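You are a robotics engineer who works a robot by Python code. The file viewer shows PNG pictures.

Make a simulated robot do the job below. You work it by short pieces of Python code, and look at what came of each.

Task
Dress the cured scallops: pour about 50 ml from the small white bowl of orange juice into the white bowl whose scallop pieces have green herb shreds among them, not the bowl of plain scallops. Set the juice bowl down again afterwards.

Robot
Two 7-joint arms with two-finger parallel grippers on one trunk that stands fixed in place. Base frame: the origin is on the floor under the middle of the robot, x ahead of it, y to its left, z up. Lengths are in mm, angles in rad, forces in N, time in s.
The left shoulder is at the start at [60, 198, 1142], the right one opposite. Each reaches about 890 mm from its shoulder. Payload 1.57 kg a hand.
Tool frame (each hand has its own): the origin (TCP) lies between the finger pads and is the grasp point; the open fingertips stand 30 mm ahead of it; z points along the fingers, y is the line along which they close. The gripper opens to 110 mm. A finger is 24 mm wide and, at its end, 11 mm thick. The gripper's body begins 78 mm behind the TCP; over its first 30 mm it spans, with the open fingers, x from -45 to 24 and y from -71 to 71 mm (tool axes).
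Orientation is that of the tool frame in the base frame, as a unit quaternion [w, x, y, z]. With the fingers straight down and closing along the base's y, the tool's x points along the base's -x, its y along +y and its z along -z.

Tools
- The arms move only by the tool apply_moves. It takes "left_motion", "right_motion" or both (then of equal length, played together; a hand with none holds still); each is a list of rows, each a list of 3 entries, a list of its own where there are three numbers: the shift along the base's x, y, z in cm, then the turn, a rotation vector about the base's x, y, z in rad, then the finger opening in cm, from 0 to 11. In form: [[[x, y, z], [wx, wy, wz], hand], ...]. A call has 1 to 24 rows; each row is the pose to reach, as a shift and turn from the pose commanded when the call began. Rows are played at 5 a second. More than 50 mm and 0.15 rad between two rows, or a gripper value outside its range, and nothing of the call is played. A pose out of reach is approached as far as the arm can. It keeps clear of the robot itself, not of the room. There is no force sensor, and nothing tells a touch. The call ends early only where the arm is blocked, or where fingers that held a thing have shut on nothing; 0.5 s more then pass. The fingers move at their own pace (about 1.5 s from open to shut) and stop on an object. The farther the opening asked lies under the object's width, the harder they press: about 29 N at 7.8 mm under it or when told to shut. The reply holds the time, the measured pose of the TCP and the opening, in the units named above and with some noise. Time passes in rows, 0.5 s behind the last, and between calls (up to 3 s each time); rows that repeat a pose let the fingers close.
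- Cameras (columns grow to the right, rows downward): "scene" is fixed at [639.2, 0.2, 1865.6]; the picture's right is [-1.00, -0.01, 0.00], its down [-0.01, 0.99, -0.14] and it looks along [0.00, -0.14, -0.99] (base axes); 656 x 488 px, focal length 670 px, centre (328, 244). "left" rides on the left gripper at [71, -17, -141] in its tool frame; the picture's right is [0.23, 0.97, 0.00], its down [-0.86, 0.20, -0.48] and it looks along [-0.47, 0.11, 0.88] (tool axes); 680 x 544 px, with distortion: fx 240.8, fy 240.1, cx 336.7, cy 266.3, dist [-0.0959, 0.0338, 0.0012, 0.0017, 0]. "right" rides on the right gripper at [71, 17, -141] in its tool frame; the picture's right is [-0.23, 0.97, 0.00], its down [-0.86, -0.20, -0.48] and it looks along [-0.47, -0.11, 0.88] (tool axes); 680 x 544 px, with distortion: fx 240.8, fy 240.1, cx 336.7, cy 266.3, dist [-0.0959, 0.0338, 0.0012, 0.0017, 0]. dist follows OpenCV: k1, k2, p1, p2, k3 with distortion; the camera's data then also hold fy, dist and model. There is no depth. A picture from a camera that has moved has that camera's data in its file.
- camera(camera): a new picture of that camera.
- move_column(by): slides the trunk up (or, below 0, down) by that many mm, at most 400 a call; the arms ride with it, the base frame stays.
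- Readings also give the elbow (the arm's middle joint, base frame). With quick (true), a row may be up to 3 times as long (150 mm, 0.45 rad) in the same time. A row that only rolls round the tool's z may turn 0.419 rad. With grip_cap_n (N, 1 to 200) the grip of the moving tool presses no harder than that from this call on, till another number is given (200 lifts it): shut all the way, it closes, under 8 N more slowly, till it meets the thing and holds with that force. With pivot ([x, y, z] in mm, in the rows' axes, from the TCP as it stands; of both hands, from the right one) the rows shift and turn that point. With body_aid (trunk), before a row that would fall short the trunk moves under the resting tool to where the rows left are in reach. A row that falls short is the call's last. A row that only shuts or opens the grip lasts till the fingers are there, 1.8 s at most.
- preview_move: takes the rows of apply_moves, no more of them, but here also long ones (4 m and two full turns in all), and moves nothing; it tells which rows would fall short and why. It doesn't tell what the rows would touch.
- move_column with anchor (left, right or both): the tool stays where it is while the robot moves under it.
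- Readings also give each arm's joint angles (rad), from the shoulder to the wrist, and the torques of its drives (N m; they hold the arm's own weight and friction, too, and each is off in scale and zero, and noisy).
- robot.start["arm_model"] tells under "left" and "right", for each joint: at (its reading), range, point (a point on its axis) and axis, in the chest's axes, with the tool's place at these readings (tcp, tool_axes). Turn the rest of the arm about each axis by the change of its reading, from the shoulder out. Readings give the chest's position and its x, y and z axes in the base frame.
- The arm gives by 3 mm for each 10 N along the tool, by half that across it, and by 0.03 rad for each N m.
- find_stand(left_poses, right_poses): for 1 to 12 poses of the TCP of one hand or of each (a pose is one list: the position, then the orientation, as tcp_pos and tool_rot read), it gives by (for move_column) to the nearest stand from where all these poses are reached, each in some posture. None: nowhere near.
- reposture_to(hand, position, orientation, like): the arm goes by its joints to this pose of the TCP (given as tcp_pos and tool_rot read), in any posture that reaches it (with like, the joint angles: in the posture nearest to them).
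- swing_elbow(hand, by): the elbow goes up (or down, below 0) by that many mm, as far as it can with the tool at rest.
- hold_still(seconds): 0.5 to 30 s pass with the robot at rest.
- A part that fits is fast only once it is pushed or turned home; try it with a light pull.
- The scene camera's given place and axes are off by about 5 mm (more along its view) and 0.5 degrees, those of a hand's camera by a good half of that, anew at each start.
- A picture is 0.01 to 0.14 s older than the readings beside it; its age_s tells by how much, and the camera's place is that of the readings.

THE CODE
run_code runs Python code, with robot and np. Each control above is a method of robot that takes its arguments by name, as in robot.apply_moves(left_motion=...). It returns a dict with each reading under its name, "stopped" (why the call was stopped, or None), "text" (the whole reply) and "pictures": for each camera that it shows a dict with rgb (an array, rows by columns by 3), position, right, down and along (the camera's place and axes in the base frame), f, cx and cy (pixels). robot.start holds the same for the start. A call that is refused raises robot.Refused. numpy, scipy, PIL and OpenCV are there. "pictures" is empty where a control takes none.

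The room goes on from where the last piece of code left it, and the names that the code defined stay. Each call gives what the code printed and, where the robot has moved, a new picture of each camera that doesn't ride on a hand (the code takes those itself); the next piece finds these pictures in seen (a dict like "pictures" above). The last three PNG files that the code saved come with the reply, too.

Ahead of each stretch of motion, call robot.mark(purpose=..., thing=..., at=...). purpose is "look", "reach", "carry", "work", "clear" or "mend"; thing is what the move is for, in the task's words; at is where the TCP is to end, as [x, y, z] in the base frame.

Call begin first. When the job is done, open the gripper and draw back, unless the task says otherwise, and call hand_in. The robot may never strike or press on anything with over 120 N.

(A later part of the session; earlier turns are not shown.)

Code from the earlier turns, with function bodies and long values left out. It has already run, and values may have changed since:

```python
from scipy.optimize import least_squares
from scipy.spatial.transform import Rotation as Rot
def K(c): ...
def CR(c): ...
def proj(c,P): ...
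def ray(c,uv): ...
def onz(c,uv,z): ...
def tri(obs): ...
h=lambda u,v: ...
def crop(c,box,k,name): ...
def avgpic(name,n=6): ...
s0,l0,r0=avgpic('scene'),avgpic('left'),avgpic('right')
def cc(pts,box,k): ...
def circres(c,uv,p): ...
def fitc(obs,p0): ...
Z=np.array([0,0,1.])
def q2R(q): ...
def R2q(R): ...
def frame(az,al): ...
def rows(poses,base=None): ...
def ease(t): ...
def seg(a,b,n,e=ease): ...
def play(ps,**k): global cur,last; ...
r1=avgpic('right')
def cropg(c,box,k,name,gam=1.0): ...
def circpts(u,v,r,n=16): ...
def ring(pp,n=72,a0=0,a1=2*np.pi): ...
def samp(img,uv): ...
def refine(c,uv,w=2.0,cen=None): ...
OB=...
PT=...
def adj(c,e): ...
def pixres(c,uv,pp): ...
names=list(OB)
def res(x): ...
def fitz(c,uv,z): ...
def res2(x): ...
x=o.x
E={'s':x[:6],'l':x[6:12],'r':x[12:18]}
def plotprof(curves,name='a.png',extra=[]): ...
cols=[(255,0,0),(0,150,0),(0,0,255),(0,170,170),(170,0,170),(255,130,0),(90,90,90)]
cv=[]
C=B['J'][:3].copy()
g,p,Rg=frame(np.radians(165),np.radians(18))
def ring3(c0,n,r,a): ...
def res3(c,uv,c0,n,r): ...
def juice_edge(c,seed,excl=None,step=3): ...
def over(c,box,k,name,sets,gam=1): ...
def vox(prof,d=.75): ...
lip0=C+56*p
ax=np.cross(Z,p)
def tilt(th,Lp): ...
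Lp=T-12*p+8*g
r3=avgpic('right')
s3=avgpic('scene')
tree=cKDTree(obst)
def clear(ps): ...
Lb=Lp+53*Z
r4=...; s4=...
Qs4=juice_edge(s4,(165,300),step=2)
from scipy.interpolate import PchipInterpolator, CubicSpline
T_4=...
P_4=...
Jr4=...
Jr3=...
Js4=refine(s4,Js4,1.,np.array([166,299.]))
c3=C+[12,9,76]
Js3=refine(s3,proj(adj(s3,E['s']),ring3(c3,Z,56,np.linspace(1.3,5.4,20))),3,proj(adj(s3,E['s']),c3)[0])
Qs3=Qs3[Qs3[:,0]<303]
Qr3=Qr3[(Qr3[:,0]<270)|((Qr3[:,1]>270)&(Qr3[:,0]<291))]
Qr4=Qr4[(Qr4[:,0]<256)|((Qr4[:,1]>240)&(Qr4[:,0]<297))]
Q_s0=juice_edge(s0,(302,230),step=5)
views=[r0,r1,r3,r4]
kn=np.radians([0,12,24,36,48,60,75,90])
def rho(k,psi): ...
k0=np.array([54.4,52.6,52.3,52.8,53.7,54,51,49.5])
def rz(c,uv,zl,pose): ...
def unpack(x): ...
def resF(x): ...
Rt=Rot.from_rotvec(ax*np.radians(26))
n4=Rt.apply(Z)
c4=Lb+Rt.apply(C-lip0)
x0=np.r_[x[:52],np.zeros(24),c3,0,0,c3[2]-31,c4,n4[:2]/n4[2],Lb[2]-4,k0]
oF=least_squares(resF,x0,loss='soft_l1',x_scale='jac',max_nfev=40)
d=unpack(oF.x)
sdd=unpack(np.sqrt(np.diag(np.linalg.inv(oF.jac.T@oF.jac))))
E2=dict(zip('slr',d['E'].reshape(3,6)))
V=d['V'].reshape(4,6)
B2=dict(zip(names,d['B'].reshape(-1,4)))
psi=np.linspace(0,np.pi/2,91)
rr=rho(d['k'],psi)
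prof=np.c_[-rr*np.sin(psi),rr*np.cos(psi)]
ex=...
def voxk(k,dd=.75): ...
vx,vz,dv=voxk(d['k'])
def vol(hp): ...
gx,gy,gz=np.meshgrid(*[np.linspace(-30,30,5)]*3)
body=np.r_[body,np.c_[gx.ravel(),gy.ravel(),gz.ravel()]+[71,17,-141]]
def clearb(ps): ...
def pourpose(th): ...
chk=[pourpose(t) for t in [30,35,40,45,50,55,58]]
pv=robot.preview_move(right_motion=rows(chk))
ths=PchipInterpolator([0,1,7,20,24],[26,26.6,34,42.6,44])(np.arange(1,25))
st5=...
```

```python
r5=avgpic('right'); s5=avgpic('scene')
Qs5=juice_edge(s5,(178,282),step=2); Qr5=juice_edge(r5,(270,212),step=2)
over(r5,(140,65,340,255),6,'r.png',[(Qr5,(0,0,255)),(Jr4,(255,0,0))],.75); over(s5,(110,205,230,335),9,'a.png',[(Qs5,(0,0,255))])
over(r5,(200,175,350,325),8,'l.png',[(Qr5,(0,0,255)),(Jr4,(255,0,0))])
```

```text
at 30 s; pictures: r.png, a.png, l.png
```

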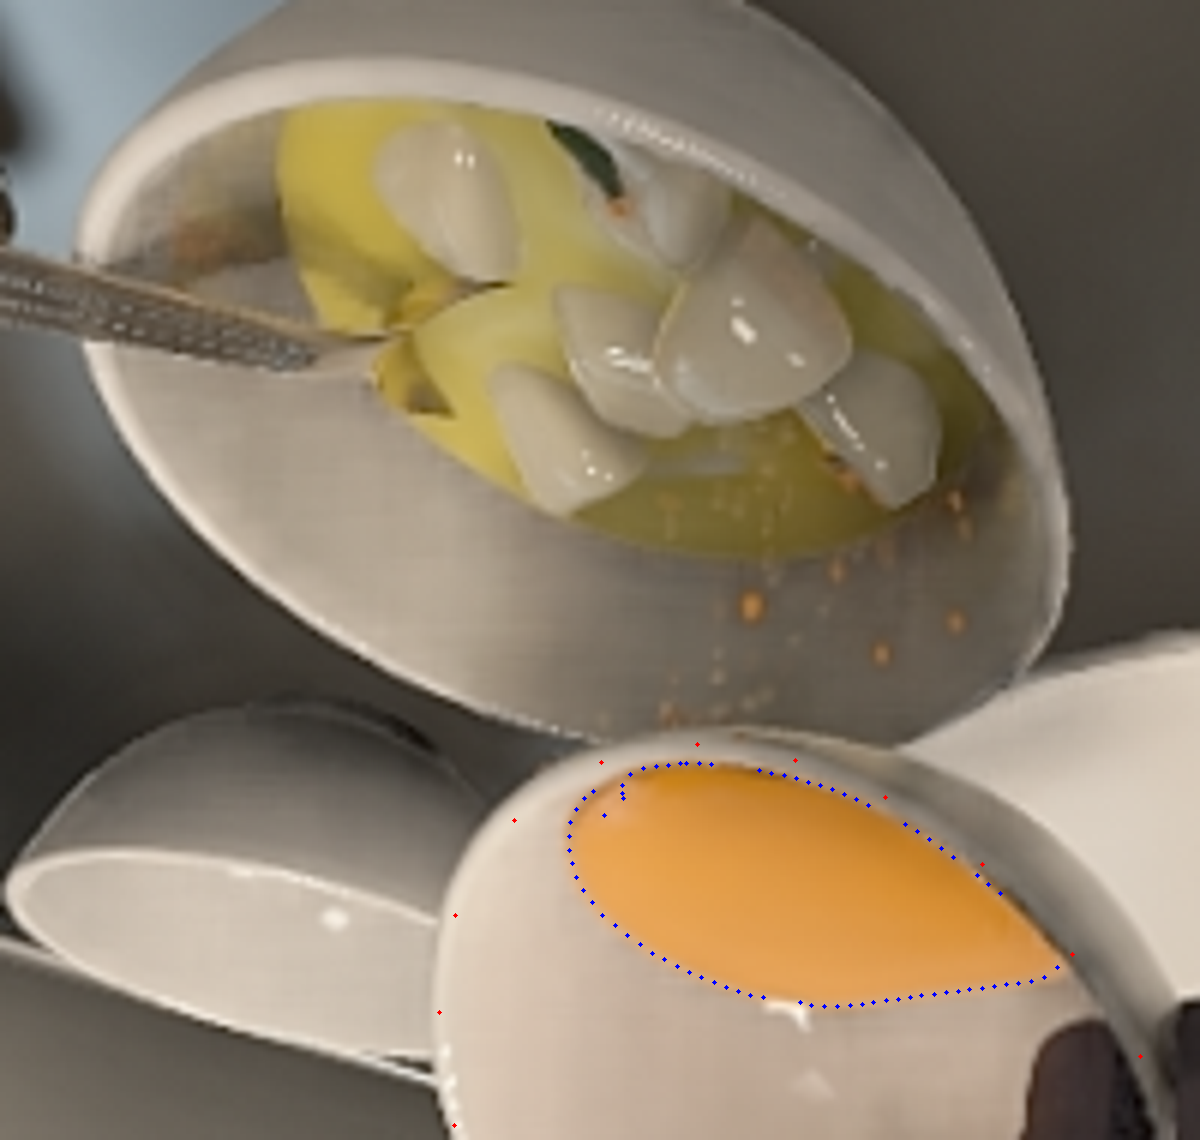

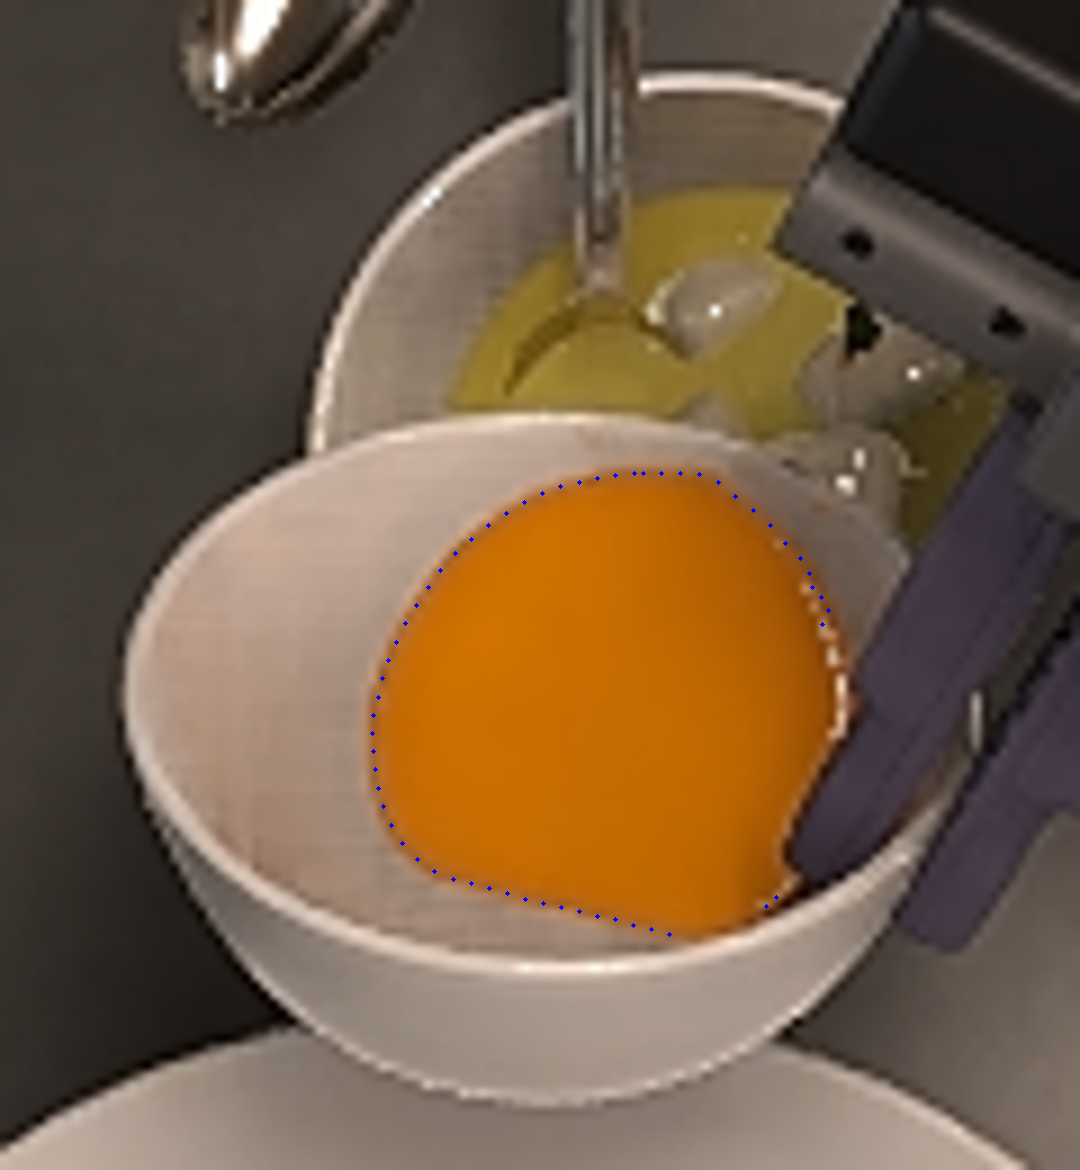

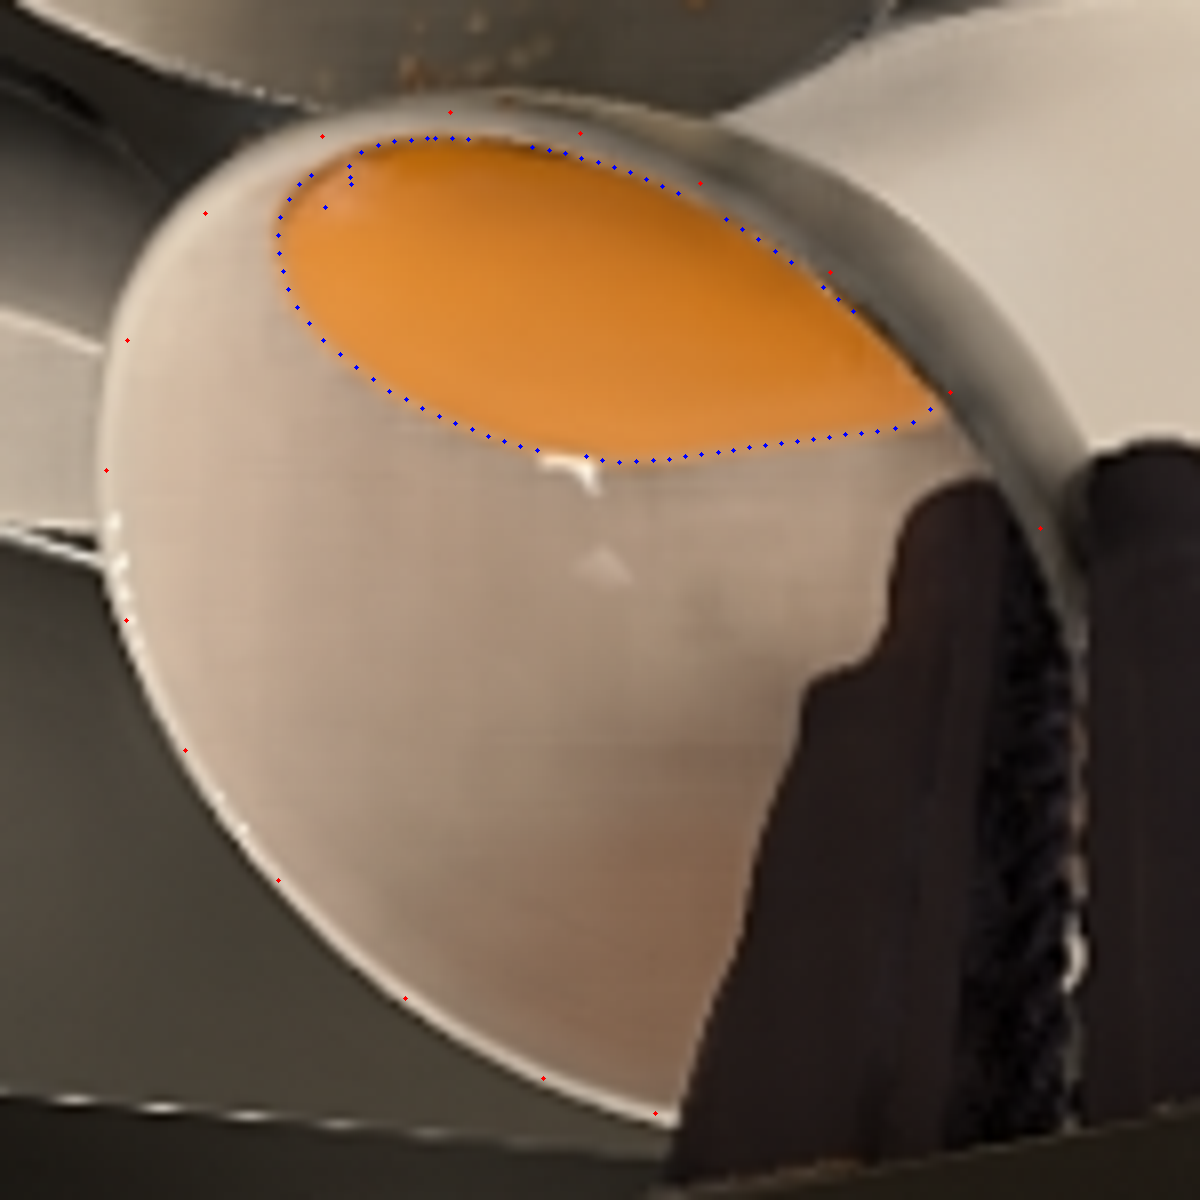

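```python
ra=adj(r5,E2['r']); sa=adj(s5,E2['s']); kk=d['k']
Js5=cc([(130,690),(170,580),(260,495),(400,437),(540,417),(680,430),(165,795),(260,885),(400,945),(560,967),(700,948),(830,890)],(110,205),9); Js5=refine(s5,Js5,1.,np.array([171,281.]))
Qr5b=Qr5[(Qr5[:,0]<238)|((Qr5[:,1]>215)&(Qr5[:,0]<314))]
def fitheld(sa,Js,ra,Jr,x0):
    o=least_squares(lambda x:np.r_[res3(ra,Jr,x[:3],np.r_[x[3:5],1],56.2),res3(sa,Js,x[:3]+x[5:8],np.r_[x[3:5],1],56.2),x[5:8]*.35/.8],np.r_[x0,0,0,0]); print('rim rms',o.fun.std().round(2),o.x.round(3)); return o.x
h5=fitheld(sa,Js5,ra,Jr4,[826,-70,1036,-.2,-1])
h5s=h5.copy(); h5s[:3]+=h5[5:8]
zlip=h5[2]-56.2*np.sin(np.arctan(np.hypot(*h5[3:5]))); print('lip z',zlip)
def lev(c,Q,hp):
    def f(z):
        r_,z_=rz(c,Q,z[0],hp); return np.hypot(r_,z_)-rho(kk,np.arctan2(-z_,r_))
    o=least_squares(f,[zlip],loss='soft_l1'); return o.x[0],o.fun.std()
zs_,e1=lev(sa,Qs5,h5s); zr_,e2=lev(ra,Qr5b,h5); print(zs_,e1,zr_,e2,vol(np.r_[h5s[:5],zs_]),vol(np.r_[h5[:5],zr_]))
plotprof([(prof[:,1],prof[:,0],(0,0,0))],extra=[(*rz(sa,Qs5,zs_,h5s),(255,0,0)),(*rz(ra,Qr5b,zr_,h5),(0,0,255))])
def tlevel(c,uv):
    hp=np.r_[B2['T'][:3],0,0]; out=[]
    for q in uv:
        def f(z):
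            r_,z_=rz(c,q,z[0],hp); return np.hypot(r_,z_)-rho(kk,np.arctan2(-z_,r_))
        out.append(least_squares(f,[925]).x[0]-hp[2])
    z=np.median(out); return np.round(out,1),round((vz<z).sum()*dv,1)
print('before',tlevel(adj(r4,E2['r']+V[3]),cc([(500,228),(560,202),(620,198),(402,440),(412,490),(680,812),(740,826),(800,828),(860,820),(1000,620)],(165,35),7)))
print('before s',tlevel(adj(s0,E2['s']),cc([(360,800),(390,900),(470,980),(560,1002),(750,920),(793,790),(650,580)],(120,160),8)))
print('now',tlevel(ra,cc([(280,130),(280,210),(305,290),(420,440),(490,490),(620,540),(720,558),(820,555),(975,450)],(140,65),6)))
print('now s',tlevel(sa,cc([(447,400),(480,325),(545,255),(660,197),(720,188),(780,190)],(110,205),9)))
```

```text
rim rms 0.33 [ 826.683  -67.008 1038.496   -0.244   -0.979   -0.646    1.576   -0.126]
lip z 998.5842261294523
997.3562269357669 0.6821539999436886 998.9232822244667 0.9832354659069072 (np.float64(45.2), np.float64(23.5)) (np.float64(45.2), np.float64(28.9))
before (array([-37.4, -37. , -37. , -37.6, -38. , -37.9, -38.1, -38.2, -37.8, -37.1]), np.float64(40.9))
before s (array([-37.6, -37.5, -36.4, -36.7, -34.9, -37. , -37.1]), np.float64(44.3))
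now (array([-23.5, -25.8, -26.6, -27.2, -27.5, -28.9, -29.5, -29.7, -30.3]), np.float64(96.9))
now s (array([-27.2, -27.1, -27.7, -27.8, -27.8, -27.5]), np.float64(96.2))
at 30 s; pictures: a.png
```

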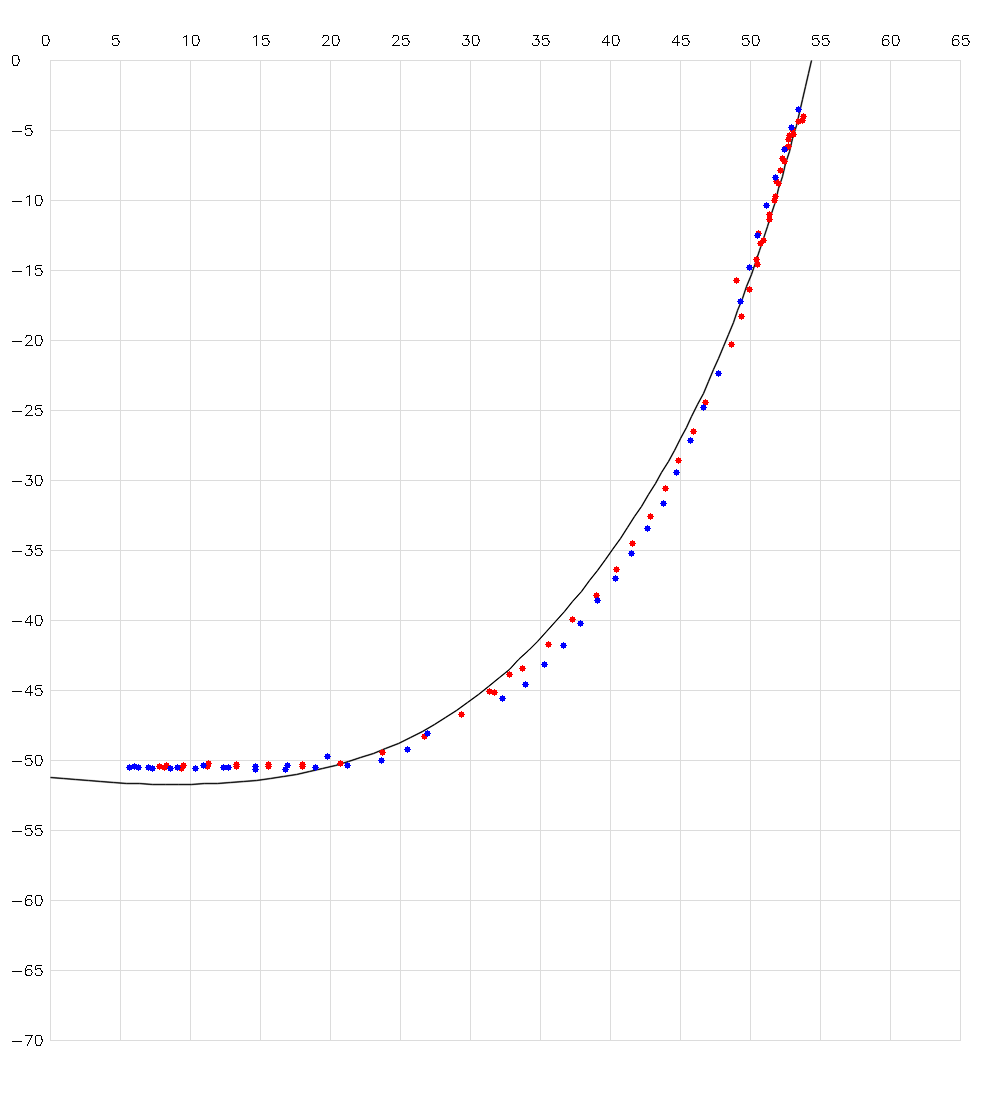

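```python
r6=avgpic('right',1); s6=avgpic('scene',1)
Qs6=juice_edge(s6,(178,282),step=2); Qr6=juice_edge(r6,(270,212),step=2); Qr6=Qr6[(Qr6[:,0]<238)|((Qr6[:,1]>215)&(Qr6[:,0]<300))|((Qr6[:,1]>223)&(Qr6[:,0]<312))]
from scipy.spatial import cKDTree
kn2=np.radians([0,15,30,45,58,68])
def sdist(k,r_,z_):
    a=np.arctan2(-z_,r_); w=np.hypot(r_,z_)-CubicSpline(kn2,k[:6],bc_type='natural')(np.minimum(a,kn2[-1])); return np.maximum(w,-z_-k[6])
sets=[(adj(s3,E2['s']),Qs3,d['h3'],0),(adj(r3,E2['r']+V[2]),Qr3,d['h3'],0),(adj(s4,E2['s']),Qs4,d['h4'],1),(adj(r4,E2['r']+V[3]),Qr4,d['h4'],1),(sa,Qs6,h5s,2),(ra,Qr6,h5,2)]
o=least_squares(lambda x:np.concatenate([sdist(x[:7],*rz(c,Q,x[7+i],hp)) for c,Q,hp,i in sets]),np.r_[54.4,52.5,52.5,53.7,54.7,55,50.4,d['h3'][5],d['h4'][5],997.5],loss='soft_l1',f_scale=.4); k2=o.x[:7]; print(o.x.round(2),o.fun.std())
dd=.75; xs=np.arange(-57,57,dd)+dd/2; X,Y,Zz=np.meshgrid(xs,xs,-np.arange(-1.5,56,dd)-dd/2,indexing='ij'); Zz=Zz+np.random.default_rng(0).uniform(-dd/2,dd/2,X.shape[:2])[...,None]
m=sdist(k2,np.hypot(X,Y),Zz)<0; vx,vz=X[m],Zz[m]
print([vol(np.r_[hp[:5],z]) for hp,z in zip([d['h3'],d['h4'],h5],o.x[7:])])
def lev(c,Q,hp,z0):
    o=least_squares(lambda z:sdist(k2,*rz(c,Q,z[0],hp)),[z0],loss='soft_l1'); return o.x[0].round(1),o.fun.std().round(2),vol(np.r_[hp[:5],o.x[0]])
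for c,Q,hp,i in sets: print(i,lev(c,Q,hp,o.x[7+i]))
plotprof([],extra=[(*rz(c,Q,o.x[7+i],hp),col) for (c,Q,hp,i),col in zip(sets,cols)],name='l.png')
over(r6,(140,65,340,255),6,'r.png',[(Qr6,(0,0,255))],.75); over(s6,(110,205,230,335),8,'a.png',[(Qs6,(0,0,255))])
```

```text
[  52.22   52.23   52.32   53.72   54.65   54.37   49.8  1005.53 1005.18  998.03] 0.3062805993123552
[(np.float64(1.6), np.float64(68.9)), (np.float64(27.1), np.float64(58.9)), (np.float64(45.2), np.float64(24.6))]
0 (np.float64(1005.2), np.float64(0.4), (np.float64(1.6), np.float64(67.0)))
0 (np.float64(1005.6), np.float64(0.28), (np.float64(1.6), np.float64(69.1)))
1 (np.float64(1005.3), np.float64(0.2), (np.float64(27.1), np.float64(59.3)))
1 (np.float64(1005.2), np.float64(0.23), (np.float64(27.1), np.float64(58.8)))
2 (np.float64(997.8), np.float64(0.24), (np.float64(45.2), np.float64(24.3)))
2 (np.float64(998.1), np.float64(0.36), (np.float64(45.2), np.float64(24.9)))
at 34 s; pictures: l.png, r.png, a.png
```

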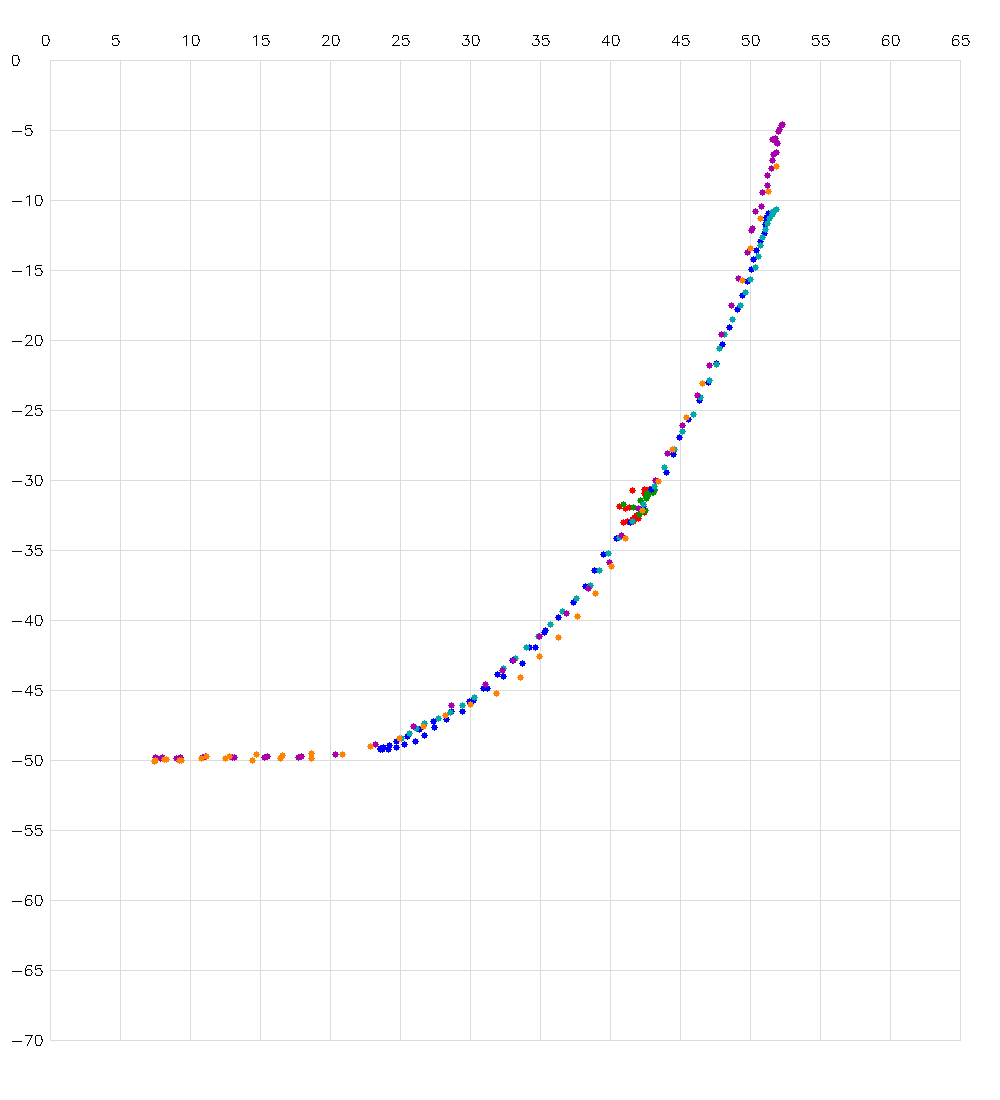

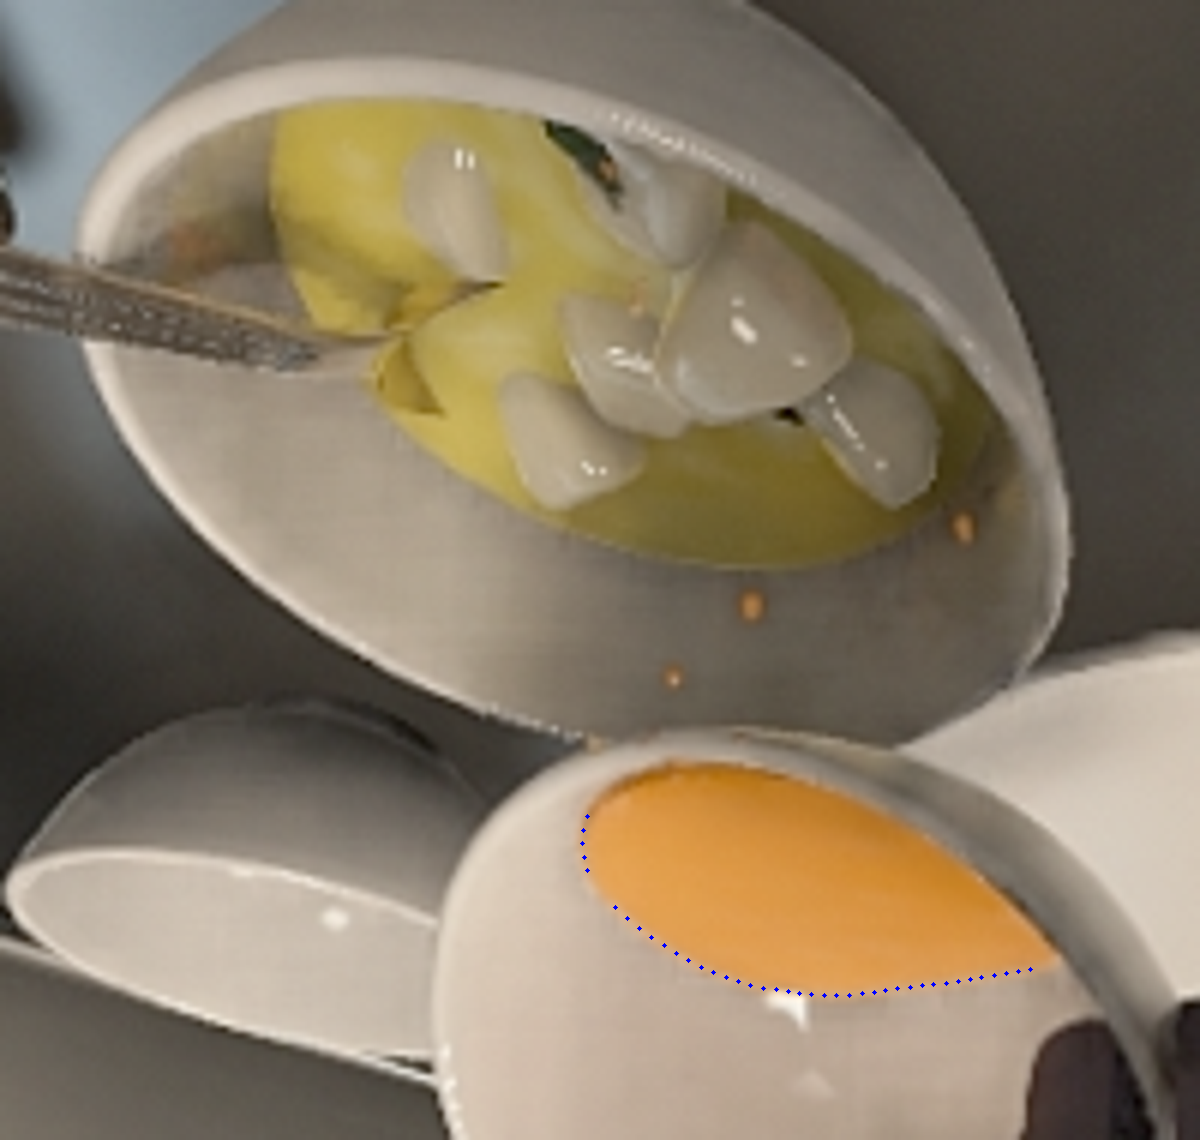

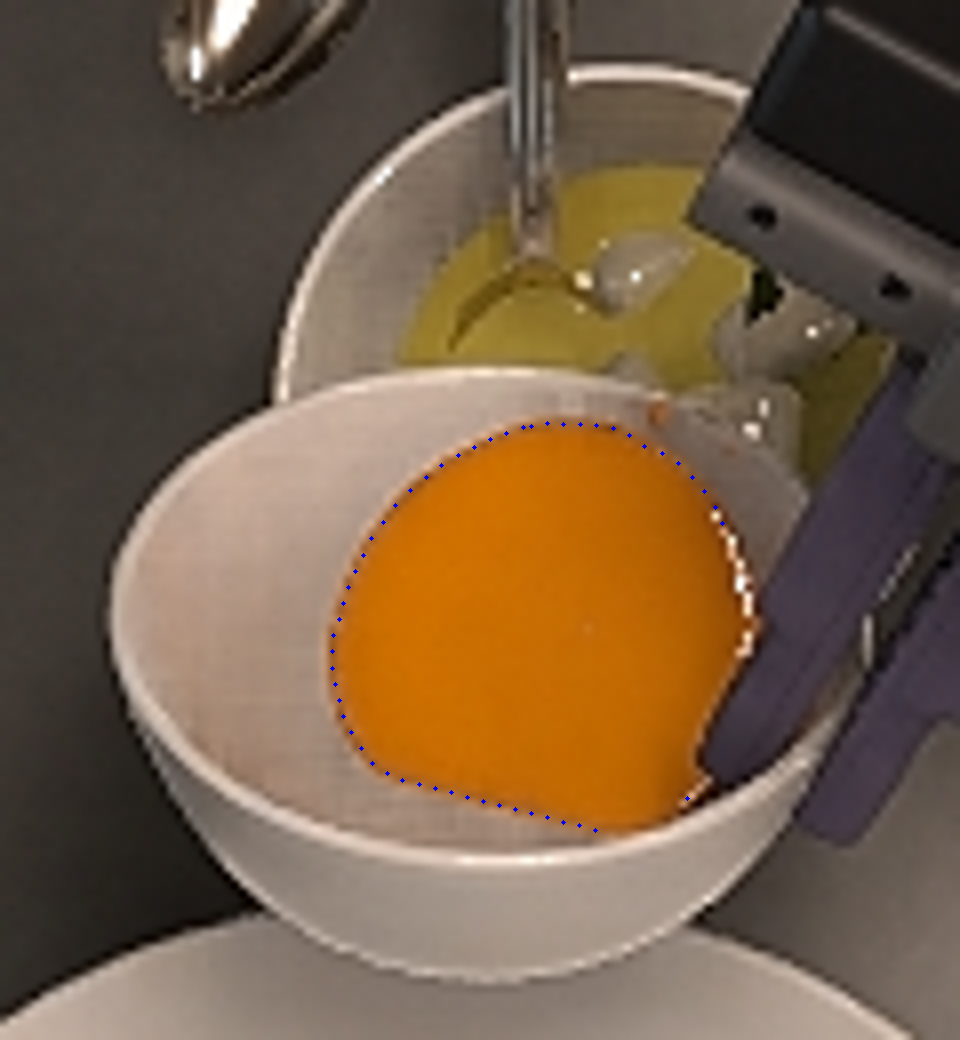

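```python
robot.mark(purpose='work',thing='pour orange juice into the white bowl of scallops with green herb shreds',at=pourpose(50.8)[0].round().tolist())
play([pourpose(44+6.8*u) for u in ease(np.arange(1,13)/12)])
r7=avgpic('right',1); s7=avgpic('scene',1); st7=last
def heldfrom(st):
    R5=q2R(st5['right_tool_rot']); Rn=q2R(st['right_tool_rot']); D=Rn*R5.inv()
    c=np.array(st['right_tcp_pos'])+D.apply(h5[:3]-st5['right_tcp_pos']); n=D.apply(np.r_[h5[3:5],1]); return np.r_[c,n[:2]/n[2]]
def measure(rc,sc,st):
    hp=heldfrom(st); ra=adj(rc,E2['r']); sa=adj(sc,E2['s']); n=np.r_[hp[3:5],1]; n/=np.linalg.norm(n)
    Js=refine(sc,proj(sa,ring3(hp[:3]+h5[5:8],n,56.2,np.linspace(1.7,5.5,18))),1.8,proj(sa,hp[:3])[0])
    hp=fitheld(sa,Js,ra,Jr4,hp); hs=hp.copy(); hs[:3]+=hp[5:8]
    th=np.arccos(n[2]); seed=hp[:3]-44*Z+10*np.sin(th)*p
    Qs=juice_edge(sc,proj(sa,seed)[0],step=2); Qr=juice_edge(rc,proj(ra,seed)[0],step=2)
    rim=cKDTree(proj(ra,ring3(hp[:3],n,56.2,np.linspace(0,6.28,600)))); Qr=Qr[rim.query(Qr)[0]>7]
    a=lev(sa,Qs,hs,seed[2]); b=lev(ra,Qr,hp,seed[2]); print('scene',a,'hand',b)
    over(rc,(140,65,340,275),6,'r.png',[(Qr,(0,0,255)),(Jr4,(255,0,0))],.75); over(sc,(110,205,230,335),8,'a.png',[(Qs,(0,0,255)),(Js,(255,0,0))])
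    plotprof([(prof[:,1],prof[:,0],(0,0,0))],name='l.png',extra=[(*rz(sa,Qs,a[0],hs),(255,0,0)),(*rz(ra,Qr,b[0],hp),(0,0,255))])
measure(r7,s7,st7)
```

```text
stopped None t 36.7 pos [767.4, -61.8, 1042.2] aim [ 767.5  -62.2 1042. ] roterr [-0.25  0.14  0.07] gap 5.6
[0.068, 0.918, 0.127, 1.086, 0.508, 0.663, -1.607] [-7.22, -21.22, 4.66, -7.74, 0.7, -0.21, -0.11] [326.4, -266.8, 1286.8] [2.5, -1.6, 1142.6]
rim rms 0.3 [ 826.254  -70.877 1037.321   -0.318   -1.229   -0.177    1.653    0.006]
scene (np.float64(994.3), np.float64(0.42), (np.float64(51.8), np.float64(15.9))) hand (np.float64(994.8), np.float64(1.43), (np.float64(51.8), np.float64(17.4)))
at 38 s; pictures: scene, r.png, a.png, l.png
```

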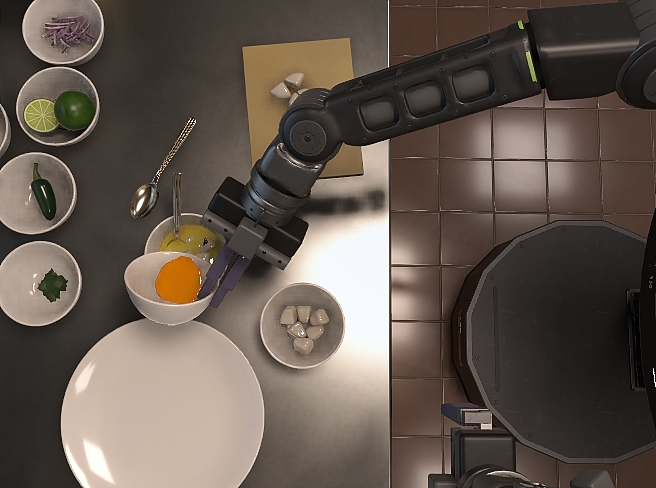

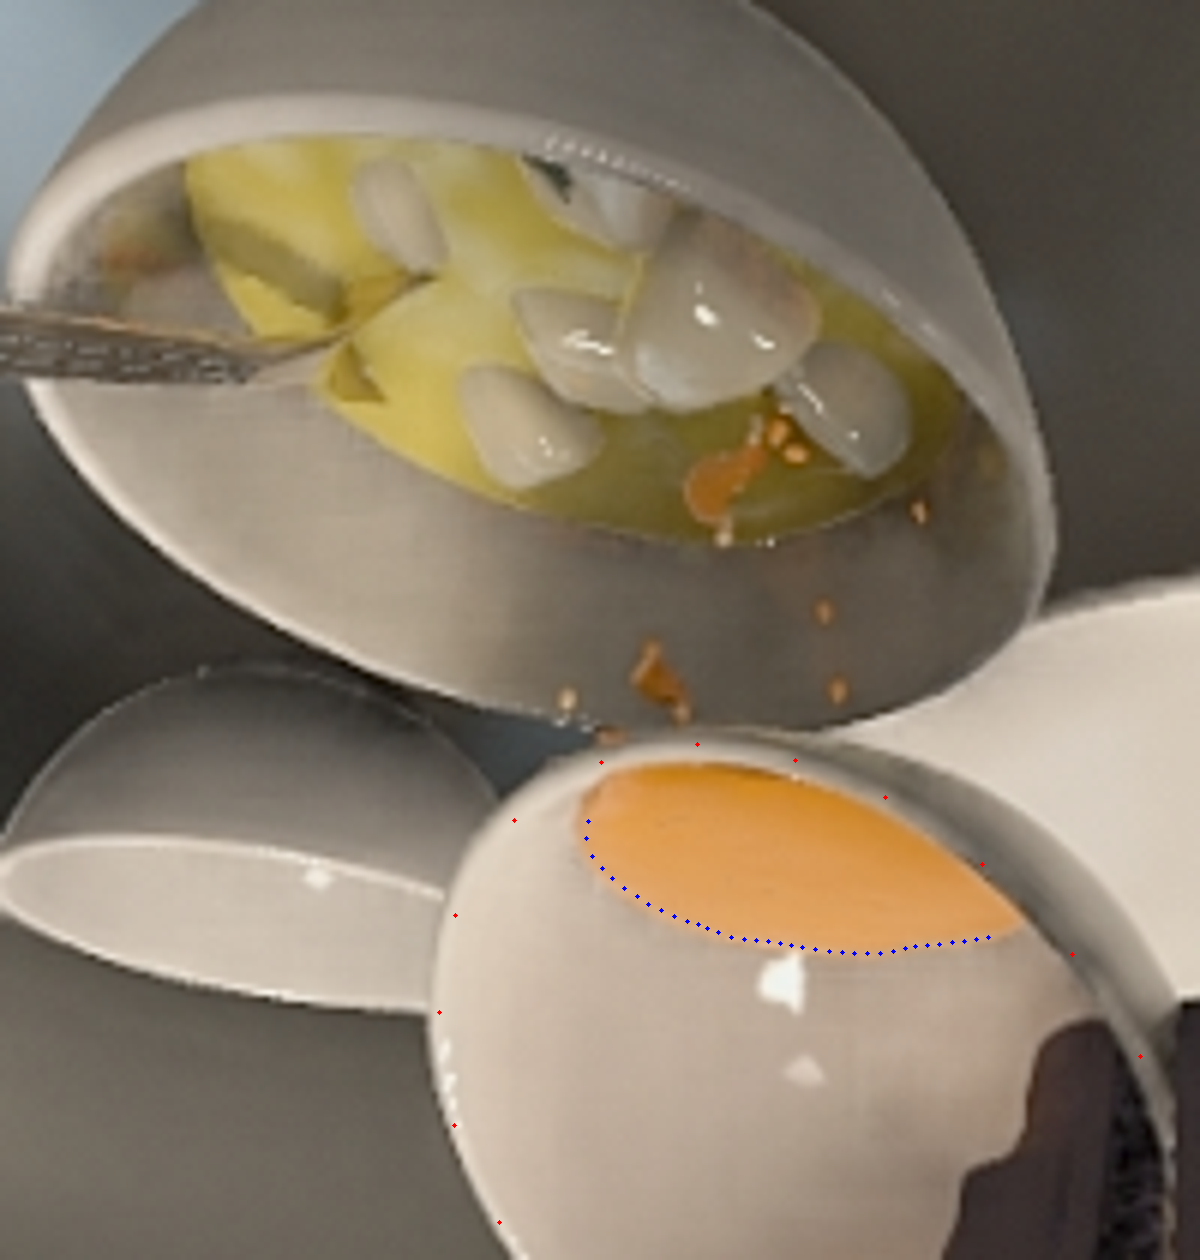

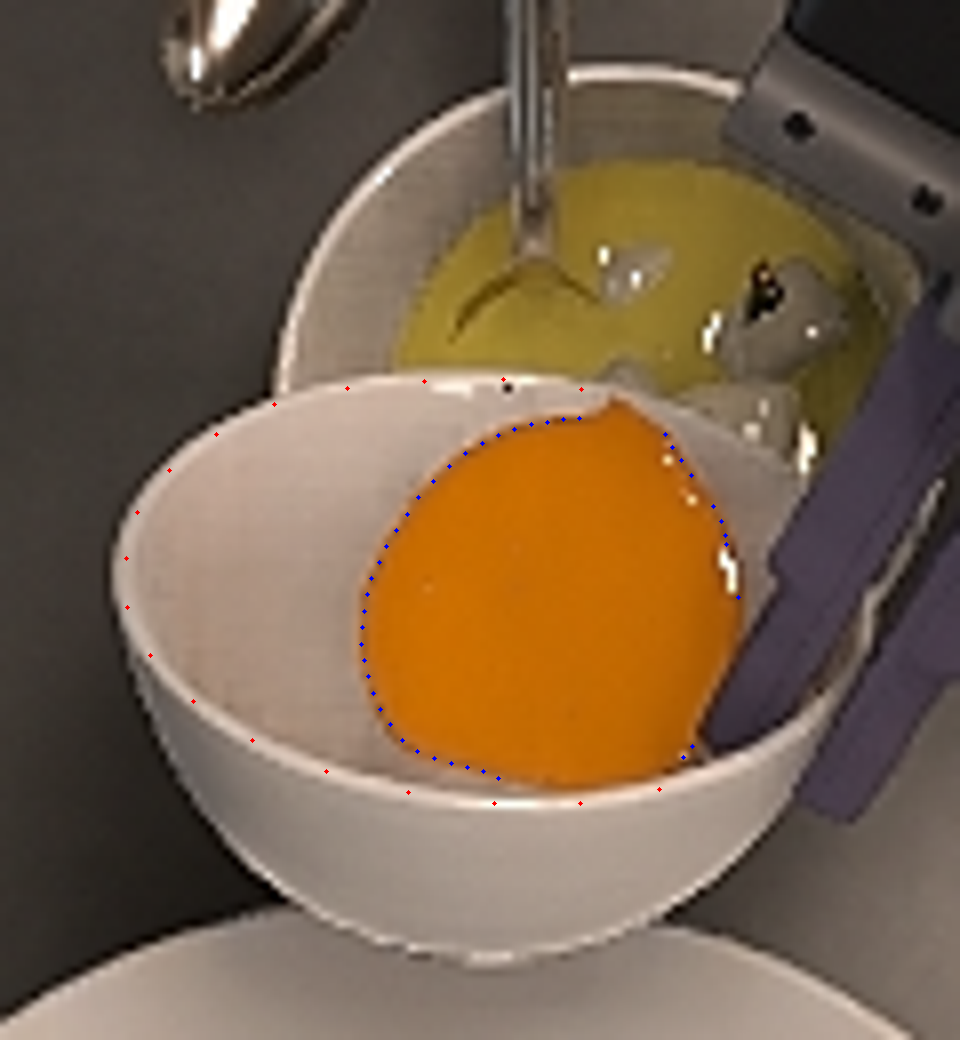

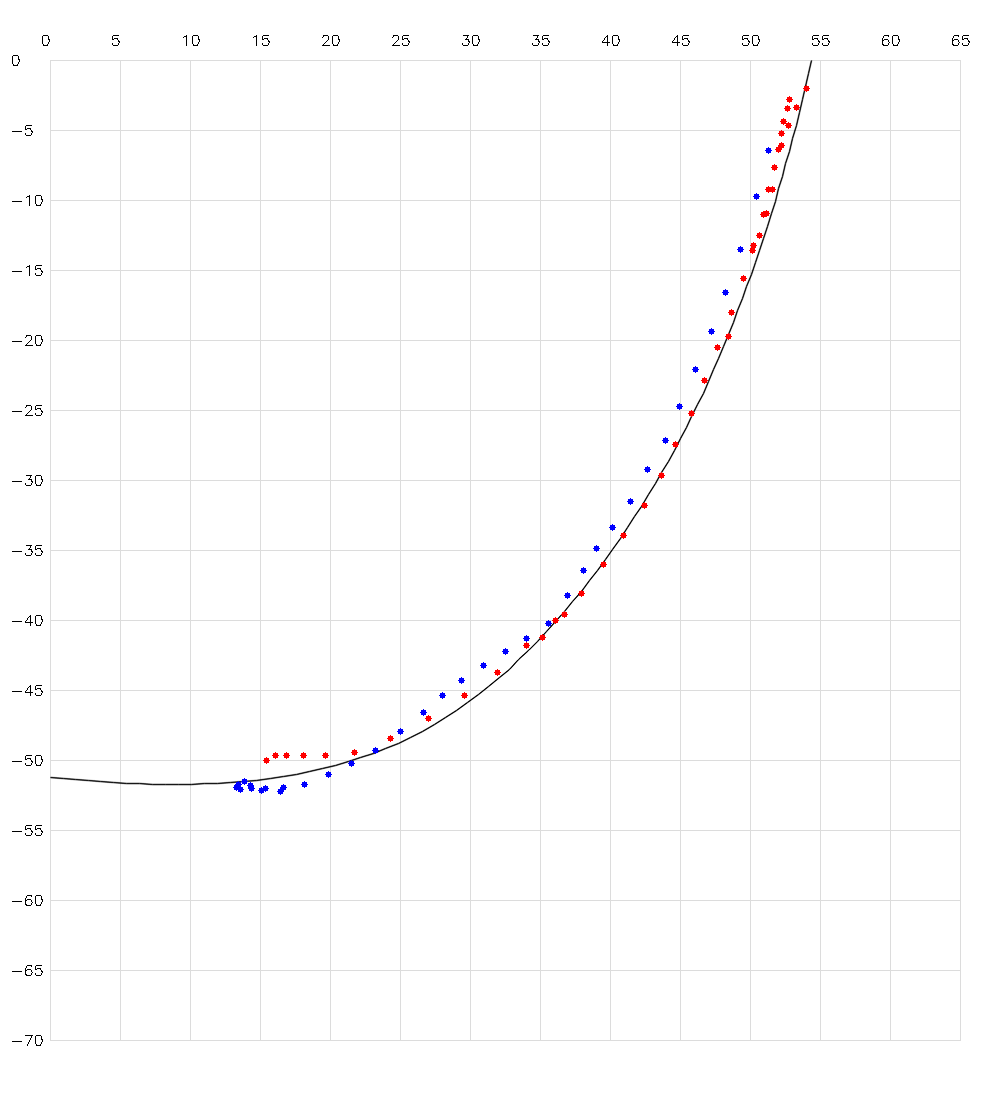

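```python
r8=avgpic('right',1); s8=avgpic('scene',1)
measure(r8,s8,st7)
robot.mark(purpose='work',thing='small white bowl of orange juice: end the pour',at=pourpose(26)[0].round().tolist())
play([pourpose(50.8-24.8*u) for u in ease(np.arange(1,11)/10)])
r9=avgpic('right',1); s9=avgpic('scene',1); st9=last
measure(r9,s9,st9)
crop(r9,(100,20,500,340),3,'l.png')
```

```text
rim rms 0.29 [ 826.307  -70.879 1037.331   -0.318   -1.232   -0.146    1.693   -0.014]
scene (np.float64(992.7), np.float64(0.21), (np.float64(51.8), np.float64(11.6))) hand (np.float64(993.2), np.float64(0.5), (np.float64(51.8), np.float64(12.9)))
stopped None t 45.4 pos [773.7, -32.6, 1044.4] aim [ 775.4  -32.7 1044.3] roterr [0.12 0.08 0.21] gap 5.6
[-0.276, 1.096, -0.236, 0.695, 0.171, 0.949, -1.175] [-7.36, -21.99, 1.44, -8.31, 0.34, -0.87, -0.16] [341.6, -168.8, 1268.1] [2.6, -1.2, 1142.6]
rim rms 0.24 [ 832.12   -43.887 1037.392   -0.124   -0.504   -0.04     0.603    0.332]
scene (np.float64(993.1), np.float64(0.32), (np.float64(27.4), np.float64(12.3))) hand (np.float64(992.9), np.float64(0.44), (np.float64(27.4), np.float64(12.6)))
at 47 s; pictures: scene, r.png, a.png, l.png
```

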